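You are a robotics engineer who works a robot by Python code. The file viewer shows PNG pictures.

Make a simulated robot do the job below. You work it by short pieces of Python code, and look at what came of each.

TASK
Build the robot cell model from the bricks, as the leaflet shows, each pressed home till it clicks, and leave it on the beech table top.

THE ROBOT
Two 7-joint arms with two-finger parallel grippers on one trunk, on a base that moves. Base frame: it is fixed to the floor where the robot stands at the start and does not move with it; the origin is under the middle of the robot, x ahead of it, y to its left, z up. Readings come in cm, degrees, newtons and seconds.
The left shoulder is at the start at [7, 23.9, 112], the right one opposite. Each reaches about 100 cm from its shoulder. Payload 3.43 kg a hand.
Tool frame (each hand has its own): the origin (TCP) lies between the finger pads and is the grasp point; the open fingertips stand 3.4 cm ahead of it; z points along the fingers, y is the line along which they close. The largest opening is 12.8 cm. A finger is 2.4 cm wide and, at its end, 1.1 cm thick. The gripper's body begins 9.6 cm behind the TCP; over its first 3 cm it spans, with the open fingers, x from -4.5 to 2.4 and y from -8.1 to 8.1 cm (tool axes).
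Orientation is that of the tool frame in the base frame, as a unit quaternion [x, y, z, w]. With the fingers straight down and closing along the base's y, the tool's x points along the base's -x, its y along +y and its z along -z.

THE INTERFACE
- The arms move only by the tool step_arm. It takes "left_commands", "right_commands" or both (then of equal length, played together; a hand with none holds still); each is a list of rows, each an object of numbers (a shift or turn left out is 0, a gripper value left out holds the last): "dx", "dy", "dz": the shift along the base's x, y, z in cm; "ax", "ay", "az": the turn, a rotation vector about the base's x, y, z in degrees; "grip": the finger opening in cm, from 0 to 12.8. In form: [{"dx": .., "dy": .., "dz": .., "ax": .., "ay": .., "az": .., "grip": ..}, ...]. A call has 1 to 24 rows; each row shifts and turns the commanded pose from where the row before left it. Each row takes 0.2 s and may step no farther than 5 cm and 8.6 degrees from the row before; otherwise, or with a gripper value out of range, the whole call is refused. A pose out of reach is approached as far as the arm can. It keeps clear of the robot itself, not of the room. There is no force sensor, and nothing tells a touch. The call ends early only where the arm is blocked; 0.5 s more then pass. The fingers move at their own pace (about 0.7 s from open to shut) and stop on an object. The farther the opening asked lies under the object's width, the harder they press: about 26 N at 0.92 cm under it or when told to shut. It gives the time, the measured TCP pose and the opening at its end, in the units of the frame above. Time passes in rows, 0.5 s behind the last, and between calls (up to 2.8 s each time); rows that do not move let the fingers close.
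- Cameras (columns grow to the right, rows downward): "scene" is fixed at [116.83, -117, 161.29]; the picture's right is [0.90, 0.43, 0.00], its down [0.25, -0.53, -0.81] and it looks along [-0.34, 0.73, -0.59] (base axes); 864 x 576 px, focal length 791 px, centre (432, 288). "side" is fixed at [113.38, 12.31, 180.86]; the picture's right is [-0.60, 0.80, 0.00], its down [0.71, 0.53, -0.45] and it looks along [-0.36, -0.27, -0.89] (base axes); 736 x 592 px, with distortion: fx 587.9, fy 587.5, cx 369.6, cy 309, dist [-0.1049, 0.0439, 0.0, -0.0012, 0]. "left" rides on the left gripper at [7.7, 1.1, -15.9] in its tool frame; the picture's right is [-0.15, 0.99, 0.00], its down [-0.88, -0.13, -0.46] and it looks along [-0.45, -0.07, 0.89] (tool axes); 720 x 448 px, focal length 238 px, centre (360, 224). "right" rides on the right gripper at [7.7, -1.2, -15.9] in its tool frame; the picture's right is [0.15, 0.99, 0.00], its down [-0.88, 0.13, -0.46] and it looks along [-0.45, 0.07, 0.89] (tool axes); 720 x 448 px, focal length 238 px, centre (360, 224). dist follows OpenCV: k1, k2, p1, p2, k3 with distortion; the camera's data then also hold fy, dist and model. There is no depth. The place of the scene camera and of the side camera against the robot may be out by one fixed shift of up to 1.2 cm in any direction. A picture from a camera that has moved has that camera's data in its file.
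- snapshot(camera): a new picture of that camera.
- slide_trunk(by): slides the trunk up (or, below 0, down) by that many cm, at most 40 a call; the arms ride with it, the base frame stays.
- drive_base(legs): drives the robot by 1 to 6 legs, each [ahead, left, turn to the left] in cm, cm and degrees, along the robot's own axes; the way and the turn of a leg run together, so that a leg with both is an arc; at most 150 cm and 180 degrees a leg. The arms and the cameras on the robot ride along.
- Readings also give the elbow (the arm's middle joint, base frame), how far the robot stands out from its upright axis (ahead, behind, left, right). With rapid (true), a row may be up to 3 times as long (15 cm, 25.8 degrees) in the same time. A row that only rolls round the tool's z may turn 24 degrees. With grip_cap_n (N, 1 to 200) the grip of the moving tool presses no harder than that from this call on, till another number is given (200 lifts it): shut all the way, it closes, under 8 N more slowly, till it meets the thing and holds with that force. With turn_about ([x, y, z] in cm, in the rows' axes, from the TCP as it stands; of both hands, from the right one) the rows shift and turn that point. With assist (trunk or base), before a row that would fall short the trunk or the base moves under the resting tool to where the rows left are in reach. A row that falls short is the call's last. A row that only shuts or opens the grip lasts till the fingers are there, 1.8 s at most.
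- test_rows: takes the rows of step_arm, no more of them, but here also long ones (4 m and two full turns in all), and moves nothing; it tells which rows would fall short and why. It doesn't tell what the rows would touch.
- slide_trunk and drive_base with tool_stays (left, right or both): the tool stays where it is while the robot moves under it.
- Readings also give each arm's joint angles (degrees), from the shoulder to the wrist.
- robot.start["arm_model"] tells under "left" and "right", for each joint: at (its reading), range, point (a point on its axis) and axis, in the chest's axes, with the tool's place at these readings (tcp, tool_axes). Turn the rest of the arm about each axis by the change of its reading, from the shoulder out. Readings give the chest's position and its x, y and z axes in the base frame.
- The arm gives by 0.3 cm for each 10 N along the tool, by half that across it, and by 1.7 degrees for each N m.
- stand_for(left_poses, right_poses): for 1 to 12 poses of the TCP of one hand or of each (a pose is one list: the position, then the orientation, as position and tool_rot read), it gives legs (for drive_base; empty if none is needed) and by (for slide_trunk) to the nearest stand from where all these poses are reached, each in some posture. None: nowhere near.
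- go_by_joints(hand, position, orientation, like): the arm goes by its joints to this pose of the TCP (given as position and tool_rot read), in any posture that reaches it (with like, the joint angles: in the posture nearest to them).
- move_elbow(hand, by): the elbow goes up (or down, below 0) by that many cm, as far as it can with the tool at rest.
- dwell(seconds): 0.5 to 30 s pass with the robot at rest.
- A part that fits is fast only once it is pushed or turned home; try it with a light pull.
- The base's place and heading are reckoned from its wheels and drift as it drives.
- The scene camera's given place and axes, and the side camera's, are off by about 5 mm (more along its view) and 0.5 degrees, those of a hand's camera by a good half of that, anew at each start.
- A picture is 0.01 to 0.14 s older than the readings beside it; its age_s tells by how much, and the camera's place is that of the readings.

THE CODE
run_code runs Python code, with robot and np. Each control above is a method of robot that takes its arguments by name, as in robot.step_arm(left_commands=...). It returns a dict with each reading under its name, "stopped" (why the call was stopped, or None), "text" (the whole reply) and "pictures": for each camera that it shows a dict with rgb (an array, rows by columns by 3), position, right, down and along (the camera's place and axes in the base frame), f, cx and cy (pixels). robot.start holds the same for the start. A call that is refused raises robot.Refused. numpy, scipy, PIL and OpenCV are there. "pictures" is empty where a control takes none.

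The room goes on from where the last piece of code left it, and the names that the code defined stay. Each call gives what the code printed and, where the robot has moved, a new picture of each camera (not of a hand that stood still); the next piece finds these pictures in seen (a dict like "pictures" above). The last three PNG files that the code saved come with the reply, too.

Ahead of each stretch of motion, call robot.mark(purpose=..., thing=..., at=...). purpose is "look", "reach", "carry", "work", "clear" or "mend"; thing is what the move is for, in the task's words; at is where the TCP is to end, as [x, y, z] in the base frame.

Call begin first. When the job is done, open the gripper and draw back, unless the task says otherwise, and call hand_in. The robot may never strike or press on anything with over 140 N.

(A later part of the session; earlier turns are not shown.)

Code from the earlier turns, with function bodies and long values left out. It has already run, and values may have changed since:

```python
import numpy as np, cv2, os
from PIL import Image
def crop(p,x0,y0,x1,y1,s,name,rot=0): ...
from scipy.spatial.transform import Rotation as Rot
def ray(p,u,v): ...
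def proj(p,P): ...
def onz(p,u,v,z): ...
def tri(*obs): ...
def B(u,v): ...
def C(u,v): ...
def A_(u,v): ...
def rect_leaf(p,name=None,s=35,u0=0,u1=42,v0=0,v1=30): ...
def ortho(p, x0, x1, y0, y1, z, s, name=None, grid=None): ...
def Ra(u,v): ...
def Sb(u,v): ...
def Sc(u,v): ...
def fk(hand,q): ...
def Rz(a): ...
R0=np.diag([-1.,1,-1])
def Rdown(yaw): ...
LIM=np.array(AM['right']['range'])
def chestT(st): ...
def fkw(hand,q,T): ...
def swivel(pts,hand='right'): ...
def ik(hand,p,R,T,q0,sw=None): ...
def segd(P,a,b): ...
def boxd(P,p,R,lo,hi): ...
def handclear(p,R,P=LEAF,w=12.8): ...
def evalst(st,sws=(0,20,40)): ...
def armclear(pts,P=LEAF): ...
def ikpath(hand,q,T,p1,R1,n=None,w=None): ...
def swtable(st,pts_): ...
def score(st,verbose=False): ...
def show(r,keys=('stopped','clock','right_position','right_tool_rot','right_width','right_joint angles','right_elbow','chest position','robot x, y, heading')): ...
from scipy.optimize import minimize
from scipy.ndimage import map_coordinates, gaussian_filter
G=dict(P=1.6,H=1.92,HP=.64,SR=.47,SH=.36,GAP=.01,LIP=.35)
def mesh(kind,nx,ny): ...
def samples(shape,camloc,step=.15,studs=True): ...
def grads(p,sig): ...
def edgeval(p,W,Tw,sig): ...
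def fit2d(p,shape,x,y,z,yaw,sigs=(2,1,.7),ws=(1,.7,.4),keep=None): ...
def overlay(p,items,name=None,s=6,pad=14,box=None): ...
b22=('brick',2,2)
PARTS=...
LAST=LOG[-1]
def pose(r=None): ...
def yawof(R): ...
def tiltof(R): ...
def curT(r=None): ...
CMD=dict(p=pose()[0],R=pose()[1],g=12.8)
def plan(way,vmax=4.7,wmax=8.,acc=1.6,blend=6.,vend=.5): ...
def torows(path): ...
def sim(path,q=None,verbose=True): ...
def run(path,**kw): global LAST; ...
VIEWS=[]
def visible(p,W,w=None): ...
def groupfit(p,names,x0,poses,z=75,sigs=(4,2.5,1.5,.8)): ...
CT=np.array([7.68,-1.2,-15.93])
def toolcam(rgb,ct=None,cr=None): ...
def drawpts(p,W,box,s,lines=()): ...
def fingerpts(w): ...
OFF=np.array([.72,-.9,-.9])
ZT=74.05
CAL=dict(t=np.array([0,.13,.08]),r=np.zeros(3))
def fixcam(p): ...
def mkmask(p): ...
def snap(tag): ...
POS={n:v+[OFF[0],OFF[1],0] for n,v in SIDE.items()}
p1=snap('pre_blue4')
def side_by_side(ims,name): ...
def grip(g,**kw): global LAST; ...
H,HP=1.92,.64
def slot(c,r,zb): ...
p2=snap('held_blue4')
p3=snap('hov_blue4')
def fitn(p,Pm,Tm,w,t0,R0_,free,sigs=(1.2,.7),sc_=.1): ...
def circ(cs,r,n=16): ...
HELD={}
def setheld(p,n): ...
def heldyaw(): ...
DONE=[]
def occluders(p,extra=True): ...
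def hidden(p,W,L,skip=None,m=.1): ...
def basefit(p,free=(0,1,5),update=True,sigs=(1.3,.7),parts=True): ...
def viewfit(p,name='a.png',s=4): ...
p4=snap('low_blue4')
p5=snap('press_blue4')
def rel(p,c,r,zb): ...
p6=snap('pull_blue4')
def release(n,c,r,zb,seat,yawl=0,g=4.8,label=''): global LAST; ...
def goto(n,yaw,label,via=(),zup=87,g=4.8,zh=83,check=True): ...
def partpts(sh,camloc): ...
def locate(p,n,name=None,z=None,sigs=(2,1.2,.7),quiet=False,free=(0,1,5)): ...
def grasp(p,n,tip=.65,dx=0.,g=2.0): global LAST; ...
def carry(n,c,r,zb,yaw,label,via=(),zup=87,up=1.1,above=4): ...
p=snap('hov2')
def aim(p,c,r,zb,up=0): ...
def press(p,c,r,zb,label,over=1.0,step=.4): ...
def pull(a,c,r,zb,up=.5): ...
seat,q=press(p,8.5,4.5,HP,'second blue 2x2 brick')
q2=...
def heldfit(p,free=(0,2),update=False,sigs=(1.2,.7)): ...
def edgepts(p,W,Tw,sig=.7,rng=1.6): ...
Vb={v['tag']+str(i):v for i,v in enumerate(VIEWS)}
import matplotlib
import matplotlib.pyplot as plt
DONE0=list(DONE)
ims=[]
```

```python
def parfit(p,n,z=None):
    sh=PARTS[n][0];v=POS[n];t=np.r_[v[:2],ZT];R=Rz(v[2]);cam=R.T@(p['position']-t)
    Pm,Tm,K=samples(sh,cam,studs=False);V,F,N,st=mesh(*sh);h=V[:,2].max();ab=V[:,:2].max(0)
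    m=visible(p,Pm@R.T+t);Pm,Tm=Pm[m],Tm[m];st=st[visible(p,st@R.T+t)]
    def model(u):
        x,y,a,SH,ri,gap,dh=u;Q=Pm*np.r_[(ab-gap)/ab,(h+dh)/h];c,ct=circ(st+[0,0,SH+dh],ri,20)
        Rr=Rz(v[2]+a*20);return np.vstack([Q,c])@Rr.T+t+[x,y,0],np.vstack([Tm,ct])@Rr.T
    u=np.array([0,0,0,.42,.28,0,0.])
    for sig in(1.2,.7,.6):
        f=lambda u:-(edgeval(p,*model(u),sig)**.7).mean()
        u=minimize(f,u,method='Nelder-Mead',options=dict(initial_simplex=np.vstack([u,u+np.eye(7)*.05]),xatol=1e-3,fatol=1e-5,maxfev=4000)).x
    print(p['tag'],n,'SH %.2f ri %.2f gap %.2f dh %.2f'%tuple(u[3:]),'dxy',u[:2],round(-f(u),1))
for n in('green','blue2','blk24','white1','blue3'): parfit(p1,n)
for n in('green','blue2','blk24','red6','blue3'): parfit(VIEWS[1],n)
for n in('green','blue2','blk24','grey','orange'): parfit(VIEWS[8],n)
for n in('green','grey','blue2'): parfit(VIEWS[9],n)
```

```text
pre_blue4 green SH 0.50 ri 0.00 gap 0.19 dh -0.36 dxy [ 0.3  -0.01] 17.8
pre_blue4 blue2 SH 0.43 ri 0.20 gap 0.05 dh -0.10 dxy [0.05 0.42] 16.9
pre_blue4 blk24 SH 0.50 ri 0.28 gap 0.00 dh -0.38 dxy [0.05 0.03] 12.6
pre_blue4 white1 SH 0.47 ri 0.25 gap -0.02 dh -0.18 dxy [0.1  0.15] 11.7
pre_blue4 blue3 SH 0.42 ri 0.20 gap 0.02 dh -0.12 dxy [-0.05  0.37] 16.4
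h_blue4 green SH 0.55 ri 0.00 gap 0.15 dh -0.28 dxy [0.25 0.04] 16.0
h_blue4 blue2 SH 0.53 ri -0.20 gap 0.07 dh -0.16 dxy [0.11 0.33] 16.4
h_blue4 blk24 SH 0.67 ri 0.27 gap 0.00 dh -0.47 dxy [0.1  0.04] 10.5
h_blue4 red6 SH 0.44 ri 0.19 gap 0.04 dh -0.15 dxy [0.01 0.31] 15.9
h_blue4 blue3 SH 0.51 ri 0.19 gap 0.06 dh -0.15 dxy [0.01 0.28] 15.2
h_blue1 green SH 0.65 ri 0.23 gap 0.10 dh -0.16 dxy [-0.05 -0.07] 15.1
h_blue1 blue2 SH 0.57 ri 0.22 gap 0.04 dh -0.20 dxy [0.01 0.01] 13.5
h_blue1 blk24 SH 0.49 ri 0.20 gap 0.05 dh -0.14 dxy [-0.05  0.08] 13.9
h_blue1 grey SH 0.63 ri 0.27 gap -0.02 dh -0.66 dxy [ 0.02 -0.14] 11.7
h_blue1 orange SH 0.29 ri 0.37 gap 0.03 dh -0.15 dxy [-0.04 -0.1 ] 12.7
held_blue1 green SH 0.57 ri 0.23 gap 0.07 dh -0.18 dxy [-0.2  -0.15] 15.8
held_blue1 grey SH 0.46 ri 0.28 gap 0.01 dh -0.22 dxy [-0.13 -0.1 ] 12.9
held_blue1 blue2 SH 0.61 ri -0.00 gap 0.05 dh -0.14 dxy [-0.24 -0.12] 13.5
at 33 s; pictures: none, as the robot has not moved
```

```python
G.update(SH=.45,GAP=.02,RI=.275);ZT=73.96
def partpts(sh,camloc):
    Pm,Tm,K=samples(sh,camloc,studs=False);st=mesh(*sh)[3];w=np.ones(len(Pm))*.8
    if len(st):
        c,ct=circ(st+[0,0,G['SH']],G['RI']);Pm=np.vstack([Pm,c]);Tm=np.vstack([Tm,ct]);w=np.r_[w,np.ones(len(c))]
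    return Pm,Tm,w
def basefit(p,free=(0,1,5),update=True,sigs=(1.3,.7),parts=True,near=None,quiet=False):
    b=POS['base'];Rb=Rz(b[2]);tb=np.r_[b[:2],ZT];L=occluders(p);Ps=[];Ts=[];ws=[]
    for n,sh,t,a in [('base',PARTS['base'][0],np.zeros(3),0)]+(DONE if parts else []):
        Rl=Rz(a);Pm,Tm,w=partpts(sh,(Rb@Rl).T@(p['position']-tb-Rb@t))
        Pm=Pm@Rl.T+t;Tm=Tm@Rl.T;W=Pm@Rb.T+tb;m=visible(p,W)&~hidden(p,W,L,n)
        Ps.append(Pm[m]);Ts.append(Tm[m]);ws.append(w[m])
    Pm,Tm,w=np.vstack(Ps),np.vstack(Ts),np.concatenate(ws)
    t,R,s=fitn(p,Pm,Tm,w,tb,Rb,free,sigs=sigs);yaw=np.degrees(np.arctan2(R[1,0],R[0,0]))
    if not quiet: print('base',t,round(yaw,2),'moved',t[:2]-b[:2],round(yaw-b[2],2),'score',round(s,2),'n',len(Pm))
    if update: POS['base']=np.r_[t[:2],yaw]
    p['basepts']=Pm@R.T+t;p['baseloc']=(Pm,Tm,w)
    return t,R
B0=POS['base'].copy()
def evalv(v,c,r):
    o=''
    for free in((0,1,2,5),(0,1,2,3,4,5)):
        t,R=basefit(v,free=free,update=False,quiet=True);o+=f" | z{t[2]:.2f} tilt{np.degrees(R[:2,2])} seat in tool {v['R'].T@(t+R@[(4.5-c)*1.6,(2.5-r)*1.6,HP]-v['t'])}"
    print(v['tag'],o)
DONE[:]=[];HELD.update(t=np.array([-.05,-.02,4.34]))
for v in(p2,p3,p4,p5,p6):
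    if v is not p2: evalv(v,4.5,4.5)
    heldfit(v,(0,));heldfit(v,(0,1,2))
DONE[:]=DONE0;HELD.update(t=np.array([-.05,0,4.05]))
for v in(VIEWS[9],p,q,q2):
    if v is not VIEWS[9]: evalv(v,8.5,4.5)
    heldfit(v,(0,));heldfit(v,(0,1,2))
```

```text
in hand [-0.05 -0.02  4.34] moved [-0.  0.  0.] turned [0. 0. 0.] score 8.83
   in hand [-0.12 -0.02  4.5 ] moved [-0.07  0.    0.16] turned [0. 0. 0.] score 8.9
hov_blue4  | z73.95 tilt[0. 0.] seat in tool [-0.04 -0.06  7.56] | z73.98 tilt[ 1.74 -0.65] seat in tool [-0.03 -0.07  7.63]
   in hand [-0.05 -0.02  4.34] moved [-0.  0.  0.] turned [0. 0. 0.] score 9.78
   in hand [-0.15 -0.01  4.56] moved [-0.1   0.01  0.22] turned [0. 0. 0.] score 9.9
low_blue4  | z74.01 tilt[0. 0.] seat in tool [-0.04  0.06  4.93] | z74.02 tilt[ 1.51 -0.7 ] seat in tool [-0.04  0.05  5.01]
   in hand [-0.06 -0.02  4.34] moved [-0.01  0.    0.  ] turned [0. 0. 0.] score 8.27
   in hand [-0.14 -0.01  4.54] moved [-0.09  0.01  0.2 ] turned [0. 0. 0.] score 8.35
press_blue4  | z73.84 tilt[0. 0.] seat in tool [-0.08  0.01  4.3 ] | z73.85 tilt[ 2.26 -0.27] seat in tool [-0.07  0.    4.41]
   in hand [-0.14 -0.02  4.34] moved [-0.09  0.    0.  ] turned [0. 0. 0.] score 7.24
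   in hand [-0.2   0.02  4.5 ] moved [-0.15  0.04  0.16] turned [0. 0. 0.] score 7.41
pull_blue4  | z74.21 tilt[0. 0.] seat in tool [-0.08  0.01  4.28] | z74.23 tilt[ 2.55 -0.51] seat in tool [-0.07  0.    4.41]
   in hand [-0.14 -0.02  4.34] moved [-0.09  0.    0.  ] turned [0. 0. 0.] score 7.34
   in hand [-0.19  0.02  4.46] moved [-0.14  0.04  0.12] turned [0. 0. 0.] score 7.53
   in hand [-0.04  0.    4.05] moved [0.01 0.   0.  ] turned [0. 0. 0.] score 8.91
   in hand [-0.06 -0.    4.09] moved [-0.01 -0.    0.04] turned [0. 0. 0.] score 8.91
hov2  | z74.17 tilt[0. 0.] seat in tool [-0.03  0.34  5.07] | z74.14 tilt[ 1.3  -0.44] seat in tool [-0.04  0.35  5.22]
   in hand [-0.04  0.    4.05] moved [0.01 0.   0.  ] turned [0. 0. 0.] score 8.7
   in hand [-0.13  0.03  4.26] moved [-0.08  0.03  0.21] turned [0. 0. 0.] score 8.86
press  | z74.10 tilt[0. 0.] seat in tool [ 0.04 -0.15  4.01] | z73.96 tilt[-0.02 -1.22] seat in tool [ 0.01 -0.1   4.29]
   in hand [-0.23  0.    4.05] moved [-0.18  0.    0.  ] turned [0. 0. 0.] score 8.09
   in hand [-0.18 -0.03  3.94] moved [-0.13 -0.03 -0.11] turned [0. 0. 0.] score 8.2
pull  | z73.93 tilt[0. 0.] seat in tool [-0.05 -0.1   4.52] | z73.90 tilt[ 1.27 -0.41] seat in tool [-0.06 -0.09  4.66]
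   in hand [-0.24  0.    4.05] moved [-0.19  0.    0.  ] turned [0. 0. 0.] score 8.26
   in hand [-0.27 -0.01  4.1 ] moved [-0.22 -0.01  0.05] turned [0. 0. 0.] score 8.29
at 33 s; pictures: none, as the robot has not moved
```

```python
def fingerboxes(t,R,w):
    return [(t,R,np.array([-1.25,min(sg*w/2,sg*(w/2+th)),z0]),np.array([1.25,max(sg*w/2,sg*(w/2+th)),z1])) for sg in(-1,1) for z0,z1,th in((-.2,3.45,1.1),(-10,0,2.0))]
def hidbox(cam,W,boxes):
    hid=np.zeros(len(W),bool)
    for t,R,lo,hi in boxes:
        o=R.T@(cam-t);d=(W-t)@R-o
        with np.errstate(divide='ignore',invalid='ignore'): t1=(lo-o)/d;t2=(hi-o)/d
        tn=np.minimum(t1,t2).max(1);tf=np.maximum(t1,t2).min(1);hid|=(tn<tf)&(tn<1.0)
    return hid
def regscene(p,tm,Rm,cam='scene',pic=None):
    """scene picture shifted so that the model lies where the hand camera has it"""
    s=dict(pic or robot.snapshot(camera=cam)['pictures'][cam]);s['position']=np.array(s['position'])+SOFF[cam];L=occluders(p);Ps=[];Ts=[];ws=[]
    for n,sh,t,a in [('base',PARTS['base'][0],np.zeros(3),0)]+DONE:
        Rl=Rm@Rz(a);tt=tm+Rm@t;Pm,Tm,w=partpts(sh,Rl.T@(s['position']-tt));W=Pm@Rl.T+tt
        m=~hidden(s,W,L,n)&~hidbox(s['position'],W,fingerboxes(p['t'],p['R'],p['w']));Ps.append(W[m]);Ts.append(Tm[m]@Rl.T);ws.append(w[m])
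    W,T,w=np.vstack(Ps),np.vstack(Ts),np.concatenate(ws)
    t,R,sc_=fitn(s,W-tm,T,w,tm,np.eye(3),(0,1),sigs=(2,1.2,.7));s['position']=s['position']-(t-tm);s['W']=W;s['shift']=tm-t
    return s
SOFF={'scene':OFF.copy(),'side':OFF.copy()}
tm,Rm=basefit(q2,free=(0,1,2,5));s=regscene(q2,tm,Rm);print(s['shift']);SOFF['scene']+=s['shift']
t=q2['t']+q2['R']@HELD['t'];R=q2['R']@HELD['R']
A1=partpts(b22,R.T@(q2['position']-t));m=visible(q2,A1[0]@R.T+t);A1=[a[m] for a in A1]
A2=partpts(b22,R.T@(s['position']-t));m=~hidbox(s['position'],A2[0]@R.T+t,fingerboxes(q2['t'],q2['R'],3.3));A2=[a[m] for a in A2]
def tr(u): return t+q2['R']@[u[0],0,u[1]],q2['R']@Rot.from_rotvec([0,u[2]*.5,0]).as_matrix()@HELD['R']
def f(u):
    tt,RR=tr(u);return -sum((a[2]*edgeval(v,a[0]@RR.T+tt,a[1]@RR.T,.7)**.7).sum() for v,a in((q2,A1),(s,A2)))
for u0 in([0,0,0],[-.1,-.2,.1],[-.05,-.4,0],[-.15,0,.1]):
    o=minimize(f,u0,method='Nelder-Mead',options=dict(initial_simplex=np.vstack([u0,u0+np.eye(3)*.05])));print(o.x[:2],np.degrees(o.x[2]*.5),o.fun)
tt,RR=tr(o.x)
side_by_side([drawpts(s,np.vstack([s['W'][::3],A2[0][::2]@RR.T+tt]),(315,352,378,412),11),drawpts(q2,A1[0][::2]@RR.T+tt,(332,172,392,232),11)],'a.png')
```

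```text
base [ 63.68 -37.79  73.93] 88.19 moved [-0.01 -0.01] 0.01 score 12.27 n 1169
[ 0.49 -0.16  0.  ]
[-0.07 -0.08] -2.916267220290704 -1439.777919190024
[-0.01 -0.25] 1.7129599082843865 -1691.3680842685158
[-0.01 -0.25] 1.716331502374389 -1691.3678717645862
[-0.01 -0.25] 1.7111450233412073 -1691.3680549544445
at 33 s; pictures: a.png
```

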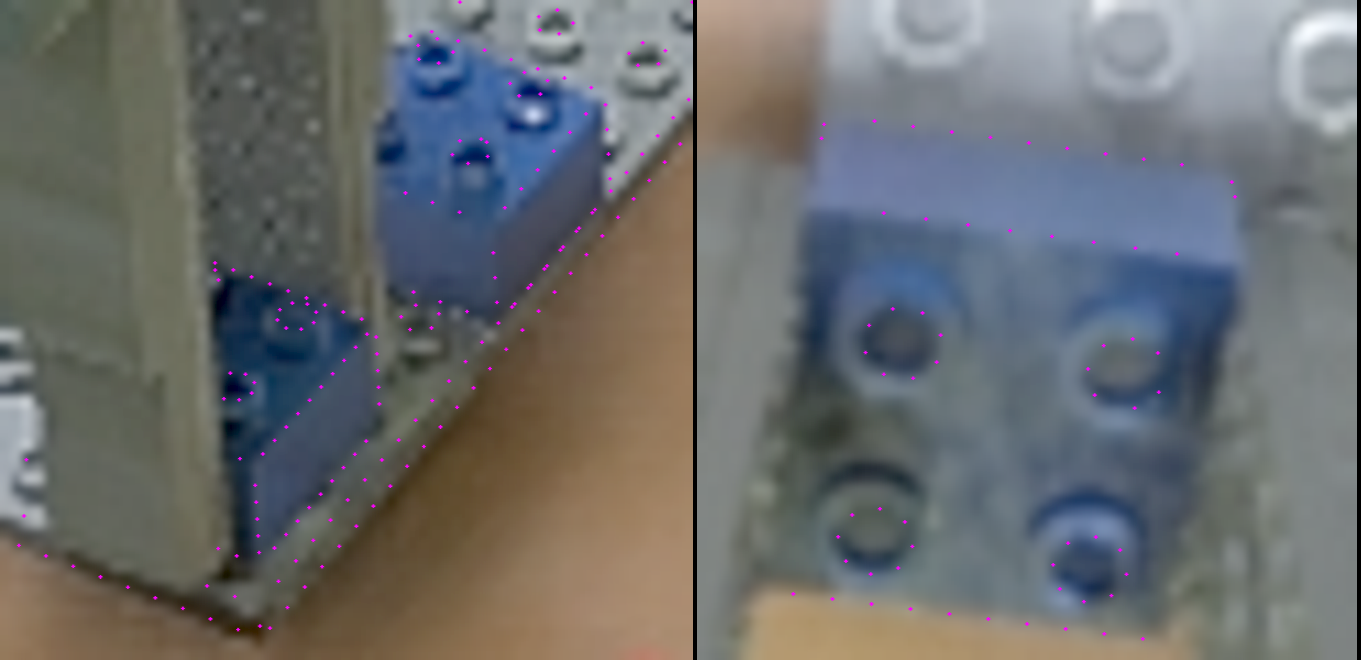

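```python
def regscene(p,tm,Rm,cam='scene',pic=None,multi=True):
    s=dict(pic or robot.snapshot(camera=cam)['pictures'][cam]);s['position']=np.array(s['position'])+SOFF[cam];L=occluders(p);Ps=[];Ts=[];ws=[]
    for n,sh,t,a in [('base',PARTS['base'][0],np.zeros(3),0)]+DONE:
        Rl=Rm@Rz(a);tt=tm+Rm@t;Pm,Tm,w=partpts(sh,Rl.T@(s['position']-tt));W=Pm@Rl.T+tt
        m=~hidden(s,W,L,n)&~hidbox(s['position'],W,fingerboxes(p['t'],p['R'],p['w']));Ps.append(W[m]);Ts.append(Tm[m]@Rl.T);ws.append(np.where(w[m]>.9,.15,1))
    W,T,w=np.vstack(Ps),np.vstack(Ts),np.concatenate(ws)
    best=max(((w*edgeval(s,W+[dx,dy,0],T,.7)**.7).sum(),dx,dy) for dx in np.arange(-.8,.81,.1) for dy in np.arange(-.8,.81,.1))
    t,R,sc_=fitn(s,W-tm,T,w,tm+[best[1],best[2],0],np.eye(3),(0,1),sigs=(.7,));s['position']=s['position']-(t-tm);s['W']=W;s['shift']=tm-t
    return s
s=regscene(q2,tm,Rm);print(s['shift']);SOFF['scene']+=s['shift']
for u0 in([0,0,0],[-.1,-.2,.1],[-.05,-.4,0],[-.15,0,.1]):
    o=minimize(f,u0,method='Nelder-Mead',options=dict(initial_simplex=np.vstack([u0,u0+np.eye(3)*.05])));print(o.x[:2],np.degrees(o.x[2]*.5),o.fun)
tt,RR=tr(o.x)
side_by_side([drawpts(s,np.vstack([s['W'][::2],A2[0][::2]@RR.T+tt]),(315,352,378,412),11),drawpts(q2,A1[0][::2]@RR.T+tt,(332,172,392,232),11)],'a.png')
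```

```text
[-0.06  0.07  0.  ]
[ 0.01 -0.3 ] 1.7998818511178787 -1700.0749946827668
[ 0.01 -0.3 ] 1.7975193570202008 -1700.0750590558919
[ 0.01 -0.3 ] 1.815210197819876 -1700.0732140568575
[-0.15  0.05] 1.6779118948711267 -1398.995373969304
at 33 s; pictures: a.png
```

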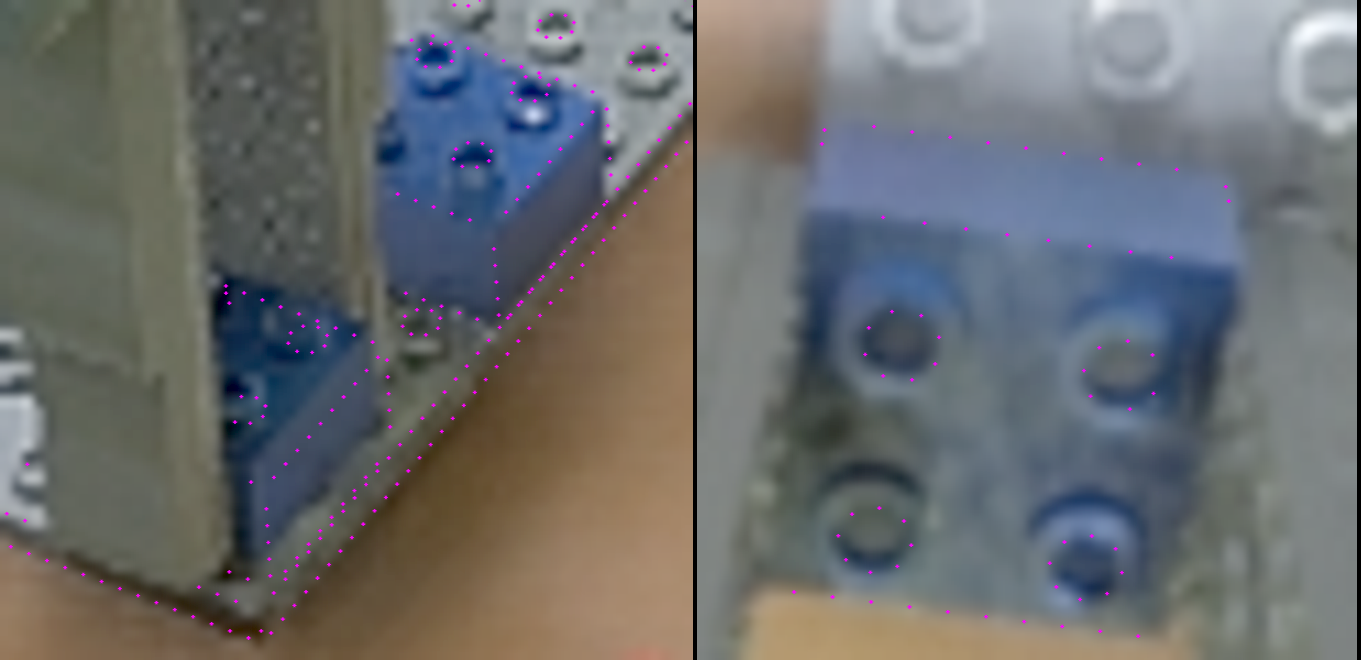

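```python
HELD.update(t=np.array([-.04,0,3.77]),R=Rot.from_rotvec([0,np.radians(1.8),0]).as_matrix()@HELD['R'])
def line(p,c,r,zb,up=.6,tol=.05,tries=3,gain=1.):
    for i in range(tries):
        a,R=aim(p,c,r,zb,up)
        if i and np.hypot(*p['d'][:2])<tol+.02: break
        a[:2]=CMD['p'][:2]+gain*(a[:2]-CMD['p'][:2])
        run([(a,R,CMD['g'])]);p=snap('low');gain=.8
    else: aim(p,c,r,zb)
    viewfit(p);return p
robot.mark(purpose='mend',thing='second blue 2x2 brick',at=[66.6,-44.3,78.4])
p=line(q2,8.5,4.5,HP,tries=2)
```

```text
base [ 63.68 -37.79  73.93] 88.19 moved [-0. -0.] 0.0 score 12.26 n 1170
   model z -0.03 part against seat [-0.01  0.1   0.75] yaw off 0.3
t33.3 pos [ 66.47 -44.27  78.86] err [-0.37 -0.07  0.26] yaw -1.83 tilt [0.   0.23] w 3.11 q [  57  101 -143  110 -160   15  -72] sw 83 chest 134.73
low tool by cam - cmd [-0.29 -0.08  0.31] - read [ 0.08 -0.01  0.05] yaw -1.95 tilt [-0.06  0.13]
base [ 63.57 -37.87  73.95] 88.06 moved [-0.11 -0.08] -0.13 score 12.25 n 1168
   model z -0.01 part against seat [0.04 0.08 0.54] yaw off 0.02
t33.6 pos [ 66.46 -44.29  78.85] err [-0.35 -0.02  0.2 ] yaw -2.06 tilt [0.12 0.11] w 3.11 q [  57  101 -143  110 -160   15  -71] sw 83 chest 134.73
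low tool by cam - cmd [-0.27 -0.03  0.24] - read [ 0.09 -0.01  0.04] yaw -2.08 tilt [-0.03  0.14]
base [ 63.56 -37.87  73.96] 88.14 moved [-0.01 -0.  ] 0.08 score 12.16 n 1171
   model z 0.0 part against seat [0.04 0.06 0.52] yaw off -0.19
at 34 s; pictures: scene, side, a.png
```

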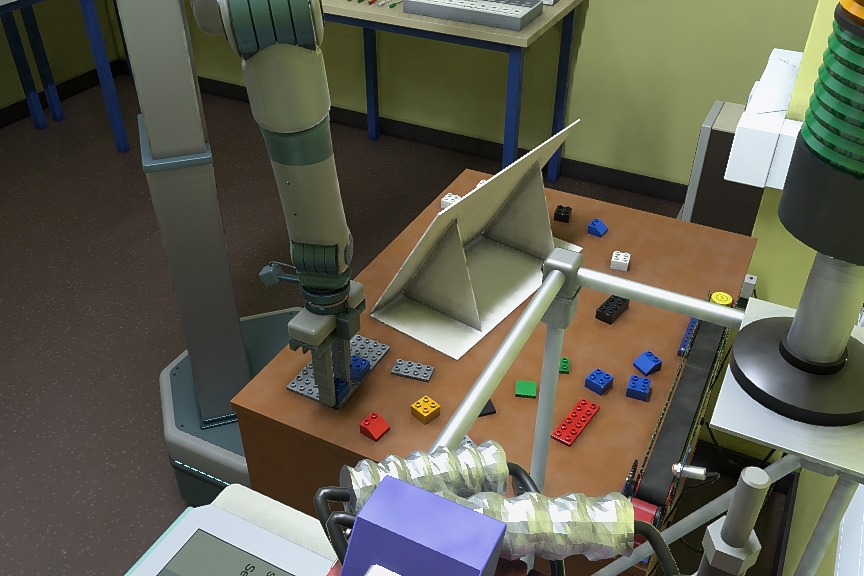

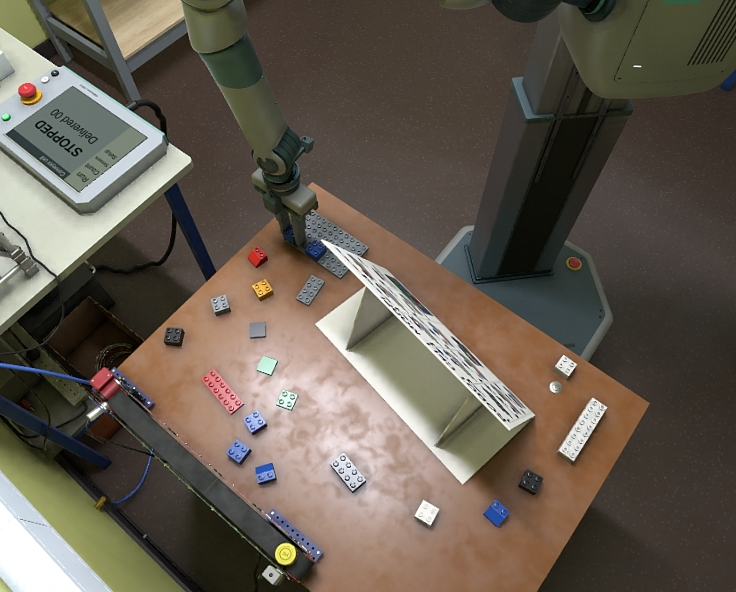

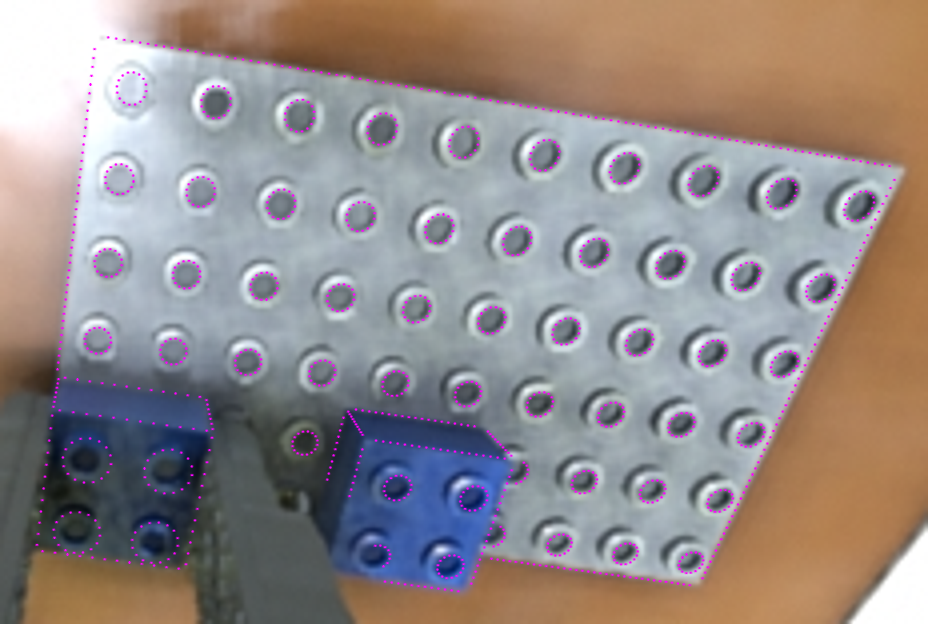

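```python
p=snap('rest');aim(p,8.5,4.5,HP);print(LAST['text'])
```

```text
rest tool by cam - cmd [-0.27 -0.03  0.24] - read [ 0.09 -0.01  0.04] yaw -2.08 tilt [-0.03  0.14]
base [ 63.56 -37.87  73.96] 88.14 moved [-0.  0.] -0.0 score 12.04 n 1172
   model z 0.0 part against seat [0.04 0.06 0.52] yaw off -0.19
clock: 33.6
left_position: [64.42, 50.19, 126.86]
left_tool_rot: [-0.377, 0.926, 0.0, -0.001]
left_width: 12.79
left_joint angles: [98.9, 16.5, -79.7, 73.1, -85.4, 104.7, -122.0]
left_elbow: [31.65, 54.7, 141.82]
right_position: [66.46, -44.29, 78.85]
right_tool_rot: [0.018, 1.0, -0.001, -0.001]
right_width: 3.11
right_joint angles: [57.2, 100.6, -142.7, 109.6, -160.3, 14.9, -71.4]
right_elbow: [66.67, -49.99, 136.01]
right joints allow a turn about the tool's z of: [250.0, -100.0]
trunk travel left (down, up): [-82.9, 11.1]
robot x, y, heading: [20.06, -2.86, 44.4]
stands out: [74.2, 29.9, 40.7, 73.6]
chest position: [20.44, -2.65, 134.73]
chest axes: [[0.717, 0.6971, -0.0027], [-0.6971, 0.717, 0.002], [0.0033, 0.0005, 1.0]]
at 34 s; pictures: none, as the robot has not moved
```

```python
a,R=aim(p,8.5,4.5,HP);a[0]=CMD['p'][0];a[1]=CMD['p'][1]-.04;seat=a.copy();g=CMD['g']
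run([(a+[0,0,z],CMD['R'],g) for z in(.3,.05,-.2,-.45,-.45)])
q=snap('press');aim(q,8.5,4.5,HP);evalv(q,8.5,4.5);heldfit(q,(0,));viewfit(q)
crop(robot.snapshot(camera='scene')['pictures']['scene'],305,350,380,415,8,'b.png')
```

```text
base [ 63.56 -37.87  73.96] 88.14 moved [0. 0.] -0.0 score 12.04 n 1172
   model z 0.0 part against seat [0.04 0.06 0.52] yaw off -0.18
t34.8 pos [ 66.48 -44.47  78.55] err [-0.33 -0.16  0.86] yaw -2.06 tilt [-0.01 -0.34] w 3.11 q [  60  100 -145  108 -162   14  -70] sw 84 chest 134.94
press tool by cam - cmd [-0.23 -0.11  0.88] - read [0.1  0.06 0.01] yaw -2.03 tilt [-0.05 -0.4 ]
base [ 63.66 -37.9   73.98] 88.21 moved [ 0.11 -0.03] 0.07 score 12.54 n 1177
   model z 0.02 part against seat [-0.04  0.01  0.17] yaw off -0.21
press  | z73.99 tilt[0. 0.] seat in tool [-0.08 -0.01  3.94] | z73.88 tilt[ 0.38 -1.  ] seat in tool [-0.1   0.03  4.18]
   in hand [-0.06  0.    3.77] moved [-0.02  0.    0.  ] turned [0. 0. 0.] score 8.24
at 35 s; pictures: scene, right, side, a.png, b.png
```

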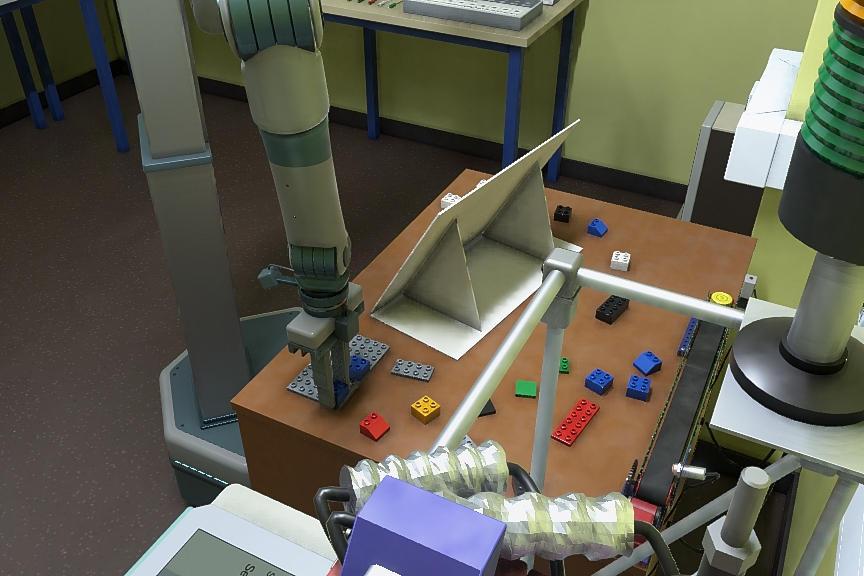

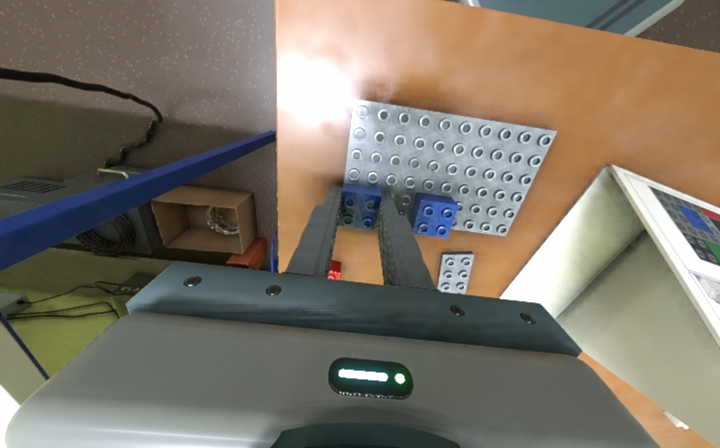

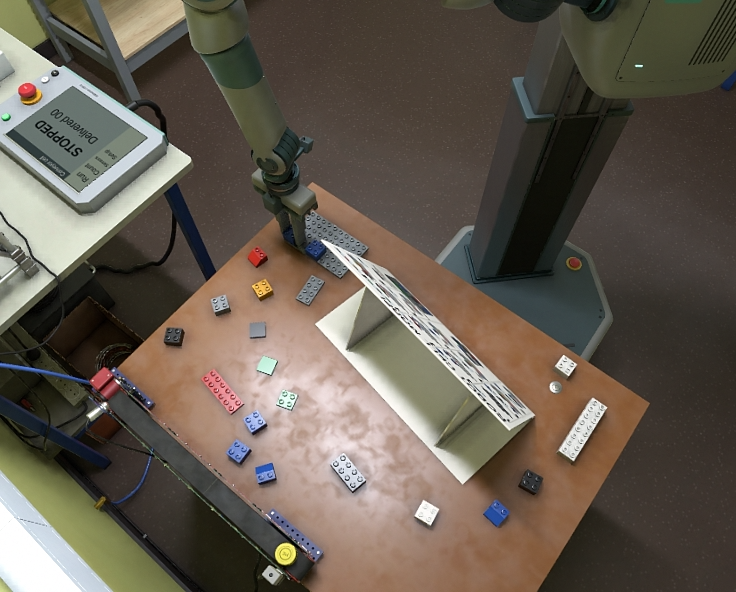

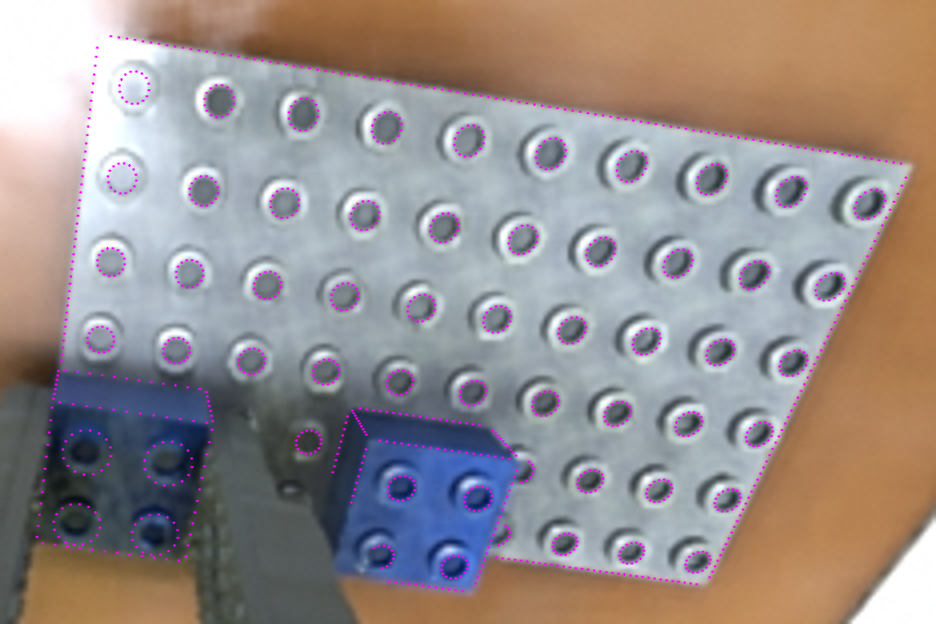

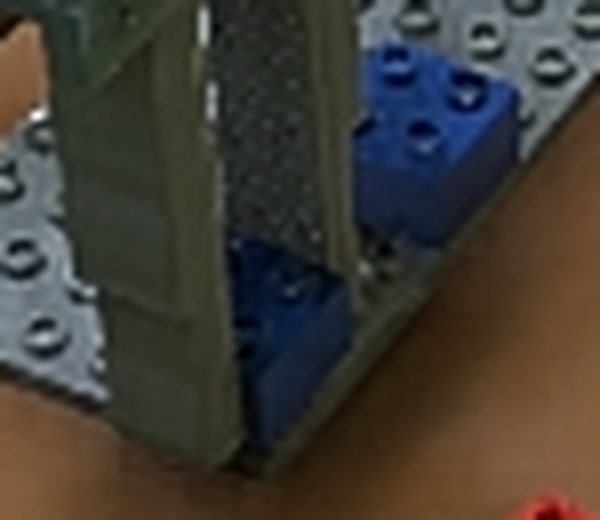

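```python
R=CMD['R'];b=seat.copy()
run([(b+[0,0,.1],R,2.0),(b+[0,0,.1],R,4.0),(b+[0,0,.65],R,4.0),(b+[0,0,.65],R,4.0),(b+[0,0,.65],R,2.0)])
p=snap('regrip');HELD['t']=HELD['t']+[0,0,.5];aim(p,8.5,4.5,HP);heldfit(p,(0,));heldfit(p,(0,1,2));heldfit(p,(0,2,4))
seat=b+[0,0,.5]
run([(seat+[0,0,z],R,2.0) for z in(-.1,-.4,-.7,-.9,-.9)])
q=snap('press');aim(q,8.5,4.5,HP);evalv(q,8.5,4.5);heldfit(q,(0,))
q2=pull(seat,8.5,4.5,HP);evalv(q2,8.5,4.5);heldfit(q2,(0,))
crop(robot.snapshot(camera='scene')['pictures']['scene'],285,325,395,415,6,'b.png')
```

```text
t36.6 pos [ 66.5  -44.43  79.02] err [-0.31 -0.12  0.23] yaw -1.95 tilt [-0.12 -0.11] w 3.08 q [  57  101 -142  110 -160   15  -72] sw 83 chest 134.9
regrip tool by cam - cmd [-0.25 -0.01  0.29] - read [0.06 0.11 0.05] yaw -2.01 tilt [-0.08 -0.01]
base [ 63.65 -37.79  73.93] 87.98 moved [-0.01  0.1 ] -0.23 score 12.19 n 1169
   model z -0.03 part against seat [-0.02 -0.02  0.23] yaw off 0.04
   in hand [-0.07  0.    4.27] moved [-0.03  0.    0.  ] turned [0. 0. 0.] score 7.33
   in hand [-0.12 -0.01  4.4 ] moved [-0.08 -0.01  0.13] turned [0. 0. 0.] score 7.39
   in hand [-0.12  0.    4.41] moved [-0.08  0.    0.14] turned [-0.    0.21 -0.  ] score 7.38
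t37.9 pos [ 66.52 -44.34  78.6 ] err [-0.29 -0.03  0.86] yaw -1.95 tilt [-0.57  0.12] w 3.08 q [  60  101 -146  109 -163   15  -69] sw 83 chest 134.91
press tool by cam - cmd [-0.56 -0.07  1.04] - read [-0.27 -0.03  0.18] yaw -2.36 tilt [-0.56  0.05]
base [ 63.42 -37.85  74.01] 87.71 moved [-0.23 -0.06] -0.27 score 12.43 n 1165
   model z 0.05 part against seat [-0.03  0.   -0.14] yaw off -0.04
press  | z74.01 tilt[0. 0.] seat in tool [-0.07  0.    4.13] | z73.94 tilt[ 0.99 -0.7 ] seat in tool [-0.09  0.03  4.33]
   in hand [-0.06  0.    4.27] moved [-0.02  0.    0.  ] turned [0. 0. 0.] score 7.15
t39.0 pos [ 66.5  -44.44  79.35] err [-0.31 -0.13  0.21] yaw -2.06 tilt [-0.11  0.12] w 3.07 q [  55  102 -140  110 -159   15  -73] sw 83 chest 134.82
pull tool by cam - cmd [-0.3  -0.12  0.4 ] - read [0.01 0.01 0.19] yaw -2.06 tilt [-0.13  0.  ]
base [ 63.62 -37.92  74.79] 88.01 moved [ 0.2  -0.07] 0.3 score 12.46 n 1185
   model z 0.83 part against seat [-0.03 -0.   -0.16] yaw off -0.03
pull  | z74.79 tilt[0. 0.] seat in tool [-0.07  0.    4.11] | z74.73 tilt[ 1.4  -0.66] seat in tool [-0.09  0.02  4.32]
   in hand [-0.06  0.    4.27] moved [-0.02  0.    0.  ] turned [0. 0. 0.] score 8.17
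at 39 s; pictures: scene, right, side, a.png, b.png
```

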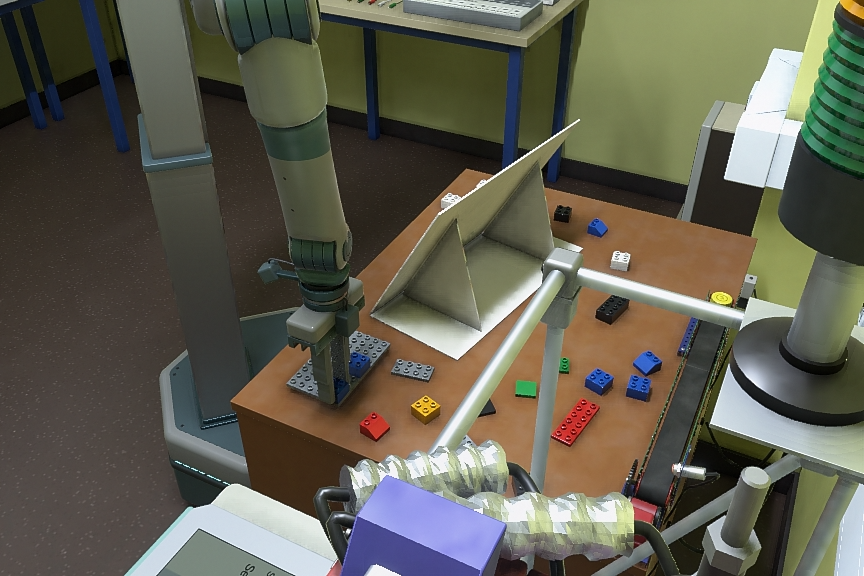

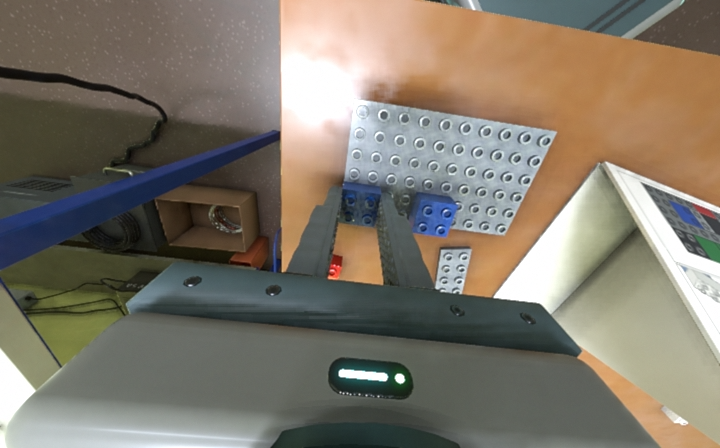

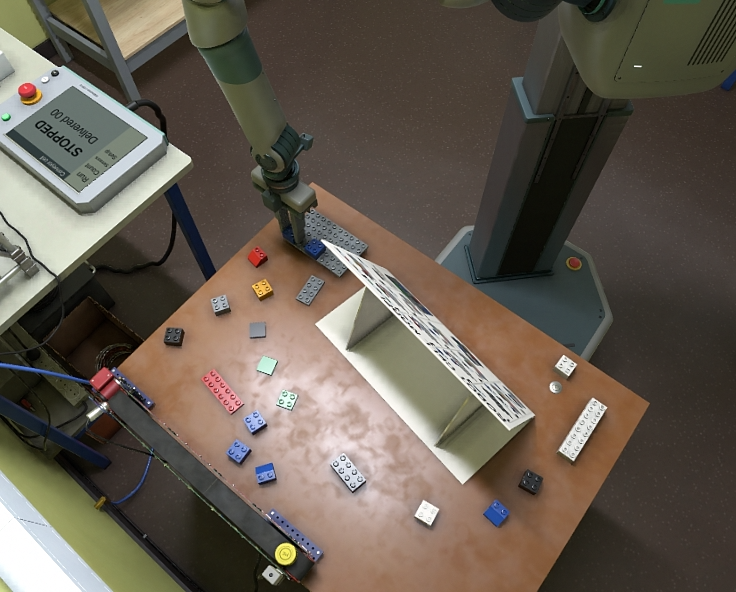

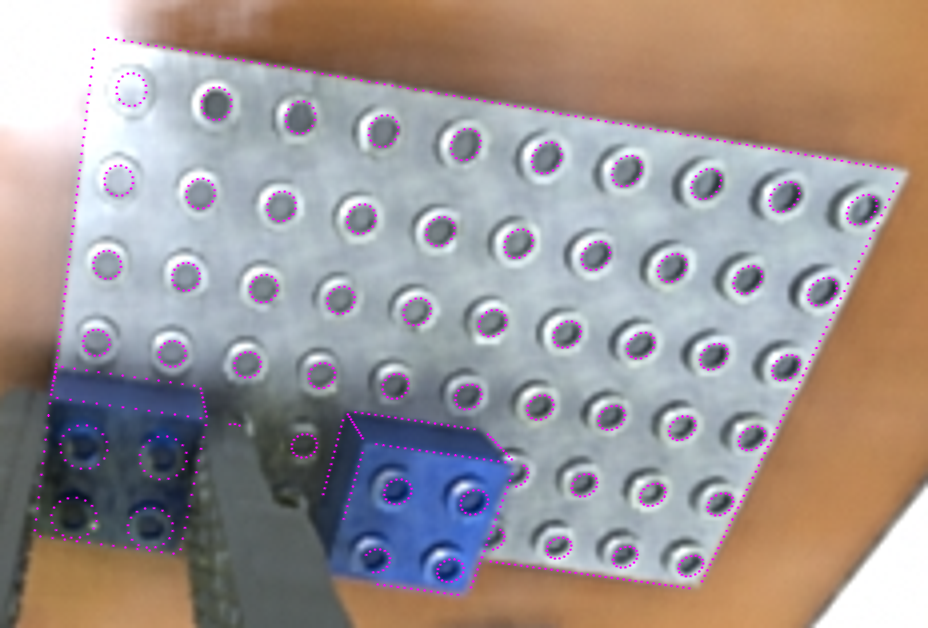

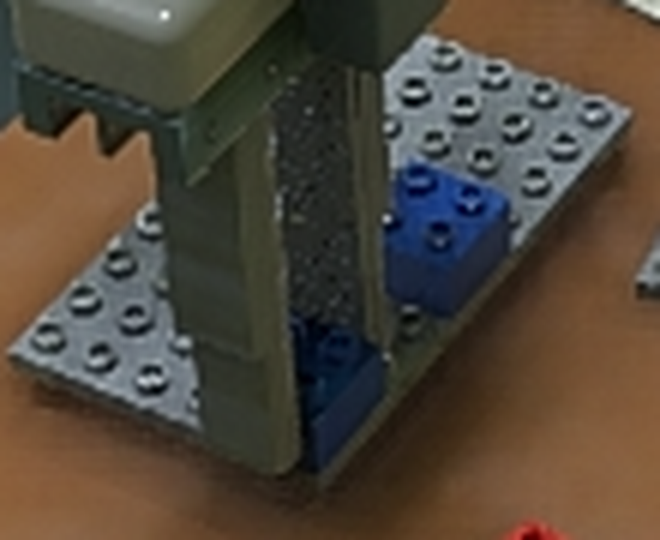

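```python
seat=seat+[0,0,-.15]
release('blue1',8.5,4.5,HP,seat,label='second blue 2x2 brick')
def goto(n,yaw,label,via=(),zup=87,g=4.8,zh=83,dry=False,xy=None,minclear=2.):
    v=POS[n] if xy is None else xy
    way=[(np.r_[CMD['p'][:2],zup],CMD['R'],CMD['g'])]+[(w[:3],Rdown(w[3]) if len(w)>3 else None,None) for w in via]+[([v[0],v[1],zh+3.5],Rdown(yaw),g),([v[0],v[1],zh],None,None)]
    path=plan(way);ok=sim(path)
    if dry: return
    assert min(SIMC.values())>minclear,SIMC
    robot.mark(purpose='reach',thing=label,at=[float(v[0]),float(v[1]),78.]);run(path);return snap('h_'+n)
SIMC={}
def sim(path,q=None,verbose=True):
    T=curT();q=np.array(q if q is not None else LAST['right_joint angles'],float);worst={};mm=99;E=0
    for p,R,g in path:
        q,e=ik('right',p,R,T,q);pts=fkw('right',q,T)[2];E=max(E,e)
        for k,v in {**armclear(pts),**handclear(p,R,w=max(g,3.2))}.items(): worst[k]=round(float(min(worst.get(k,99),v)),1)
        m=np.minimum(q-LIM[:,0],LIM[:,1]-q)
        if m.min()<mm: mm=m.min();jm=m.argmin()+1
    SIMC.clear();SIMC.update(worst)
    if verbose: print('rows',len(path),'clear',worst,'margin',round(mm),'j',jm,'end q',np.round(q).astype(int),'sw',round(swivel(pts)),'err',round(E,2))
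    return q
p=goto('red6',POS['red6'][2]-180,'red 2x6 plate',via=[[84,-42,85]],zup=84,zh=82)
ims=[locate(p,'red6',free=(0,1,2,5)),locate(p,'red6')];side_by_side(ims[1:],'a.png')
```

```text
released blue1 4.75 None
rows 17 clear {'up': 22.0, 'fore': 14.0, 'fing': 13.9, 'body': 8.5, 'cam': 8.1, 'fl': 11.5} margin 8 j 5 end q [ 28  78 -65  62 -82  53 -57] sw 29 err 0.01
t44.7 pos [101.45 -32.99  82.18] err [-0.23 -0.18  0.18] yaw -100.55 tilt [0.34 0.13] w 4.75 q [ 28  80 -66  64 -81  52 -56] sw 31 chest 134.81
h_red6 tool by cam - cmd [-0.2  -0.25  0.35] - read [ 0.03 -0.07  0.17] yaw -100.57 tilt [0.34 0.05]
red6 at [101.54 -33.1   79.66] moved [-0.14 -0.29  0.03] score 8.2 z 73.81
red6 at [101.55 -33.06  79.71] moved [0.   0.04 0.05] score 8.2
at 45 s; pictures: scene, right, side, a.png
```

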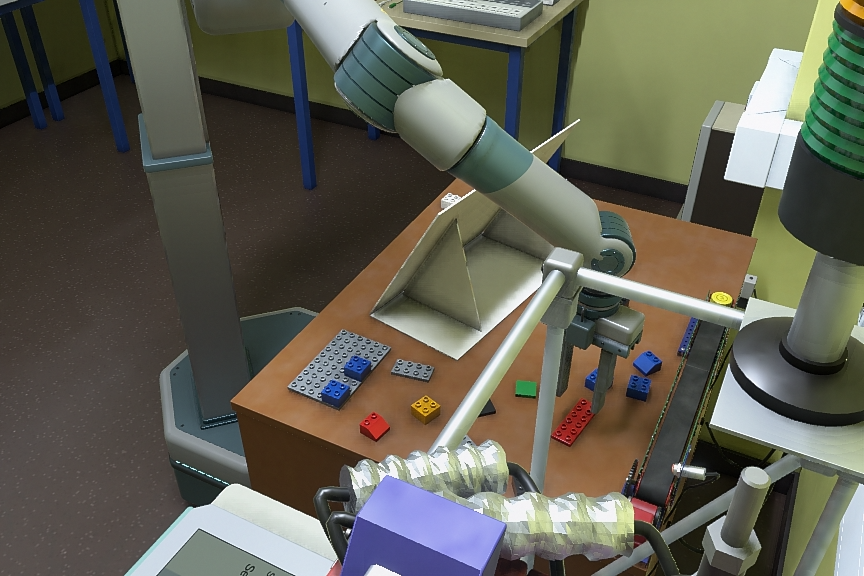

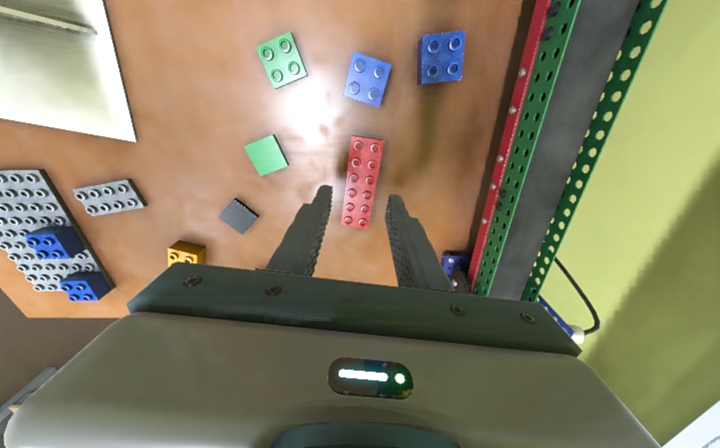

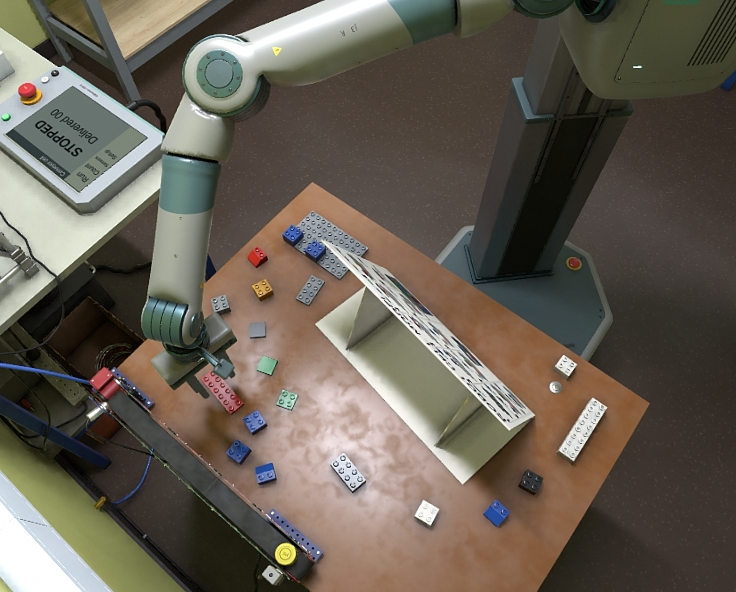

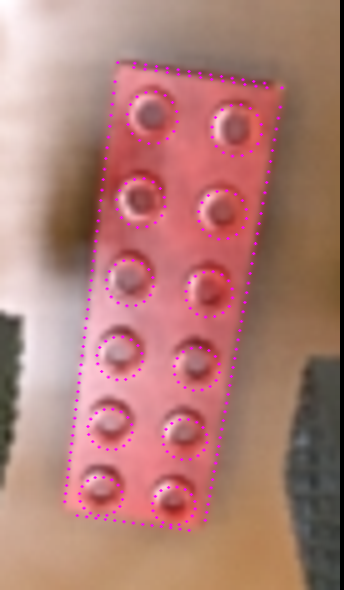

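```python
TIPZ=3.45
def grasp(p,n,tip=.75,dx=0.,g=2.0,yaw=None):
    v=POS[n];y0=yawof(p['R']);dy=(v[2]-y0+45)%90-45;Rc=Rdown(yawof(p['cmd'][1])+dy)
    a=p['cmd'][0]+np.r_[v[:2],0]+Rc@[dx,0,0]-p['t']
    a[2]=ZT+tip+TIPZ-(.45*(p['t'][2]-p['cmd'][0][2])+.35*(p['tp'][2]+.1-p['cmd'][0][2])+.2*.28)
    path=plan([(np.r_[a[:2],a[2]+2.5],Rc,None),(a,None,None)],vmax=2.5)
    run(path+[(a,Rc,CMD['g']),(a,Rc,g)])
    q=snap('held_'+n);zt=ZT+(q['t'][2]-(.5*q['t'][2]+.3*(q['tp'][2]+.1)+.2*(a[2]+.28)))
    im=locate(q,n,sigs=(1.2,.7),z=zt)
    HELD.clear();HELD.update(n=n,t=q['R'].T@(np.r_[POS[n][:2],zt]-q['t']),R=R0@Rz(POS[n][2]-yawof(q['R'])))
    print('held',HELD['t'],'yaw in hand',round(heldyaw(),2));return q,im
PERR=np.array([-.27,-.1,.36])
def carry(n,c,r,zb,yaw,label,via=(),zup=87,up=2.6,above=3,dry=False,minclear=2.):
    """yaw: 0 closes along the model's length, -90 across it"""
    Rd=Rdown(POS['base'][2]-90+yaw-((heldyaw()+45)%90-45));t=slot(c,r,zb)-Rd@HELD['t'];hov=t+[0,0,up]-PERR
    way=[(np.r_[CMD['p'][:2],zup],CMD['R'],None)]+[(w[:3],Rdown(w[3]) if len(w)>3 else None,None) for w in via]+[(hov+[0,0,above],Rd,None),(hov,None,None)]
    path=plan(way);sim(path)
    if dry: return
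    assert min(SIMC.values())>minclear,SIMC
    robot.mark(purpose='carry',thing=label,at=[float(x) for x in t])
    run(path);p=snap('hov_'+n);aim(p,c,r,zb);heldfit(p,(0,1));viewfit(p);return p
q,im=grasp(p,'red6',tip=.12);side_by_side([im],'b.png')
assert 2.8<LAST['right_width']<3.25
p=carry('red6',6.5,4.5,HP+H,-90,'red 2x6 plate',via=[[84,-43,85]],zup=84)
```

```text
t46.2 pos [101.4  -32.94  77.45] err [-0.35 -0.13  0.23] yaw -100.07 tilt [0.57 0.03] w 3.08 q [ 27  74 -66  56 -80  51 -61] sw 30 chest 134.81
held_red6 tool by cam - cmd [-0.05 -0.07  0.38] - read [0.3  0.06 0.14] yaw -100.16 tilt [0.6  0.02]
red6 at [101.65 -32.96  79.69] moved [ 0.1   0.1  -0.02] score 10.1
held [-0.08  0.    3.6 ] yaw in hand 179.85
rows 13 clear {'up': 19.1, 'fore': 13.1, 'fing': 14.7, 'body': 11.9, 'cam': 6.2, 'fl': 10.4} margin 7 j 5 end q [  35  102 -118  117 -157   18   18] sw 81 err 0.0
t50.0 pos [ 66.82 -40.95  82.6 ] err [-0.16  0.1   0.24] yaw -91.62 tilt [0.08 0.24] w 3.08 q [  43  103 -124  118 -152   20   12] sw 79 chest 134.92
hov_red6 tool by cam - cmd [-0.03 -0.13  0.26] - read [ 0.12 -0.23  0.02] yaw -91.84 tilt [0.21 0.26]
base [ 63.81 -38.03  74.04] 88.06 moved [ 0.18 -0.11] 0.05 score 8.15 n 971
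   model z 0.08 part against seat [0.04 0.06 2.42] yaw off -0.05
   in hand [-0.09 -0.01  3.6 ] moved [-0.01 -0.01  0.  ] turned [0. 0. 0.] score 10.43
at 50 s; pictures: scene, right, side, b.png, a.png
```

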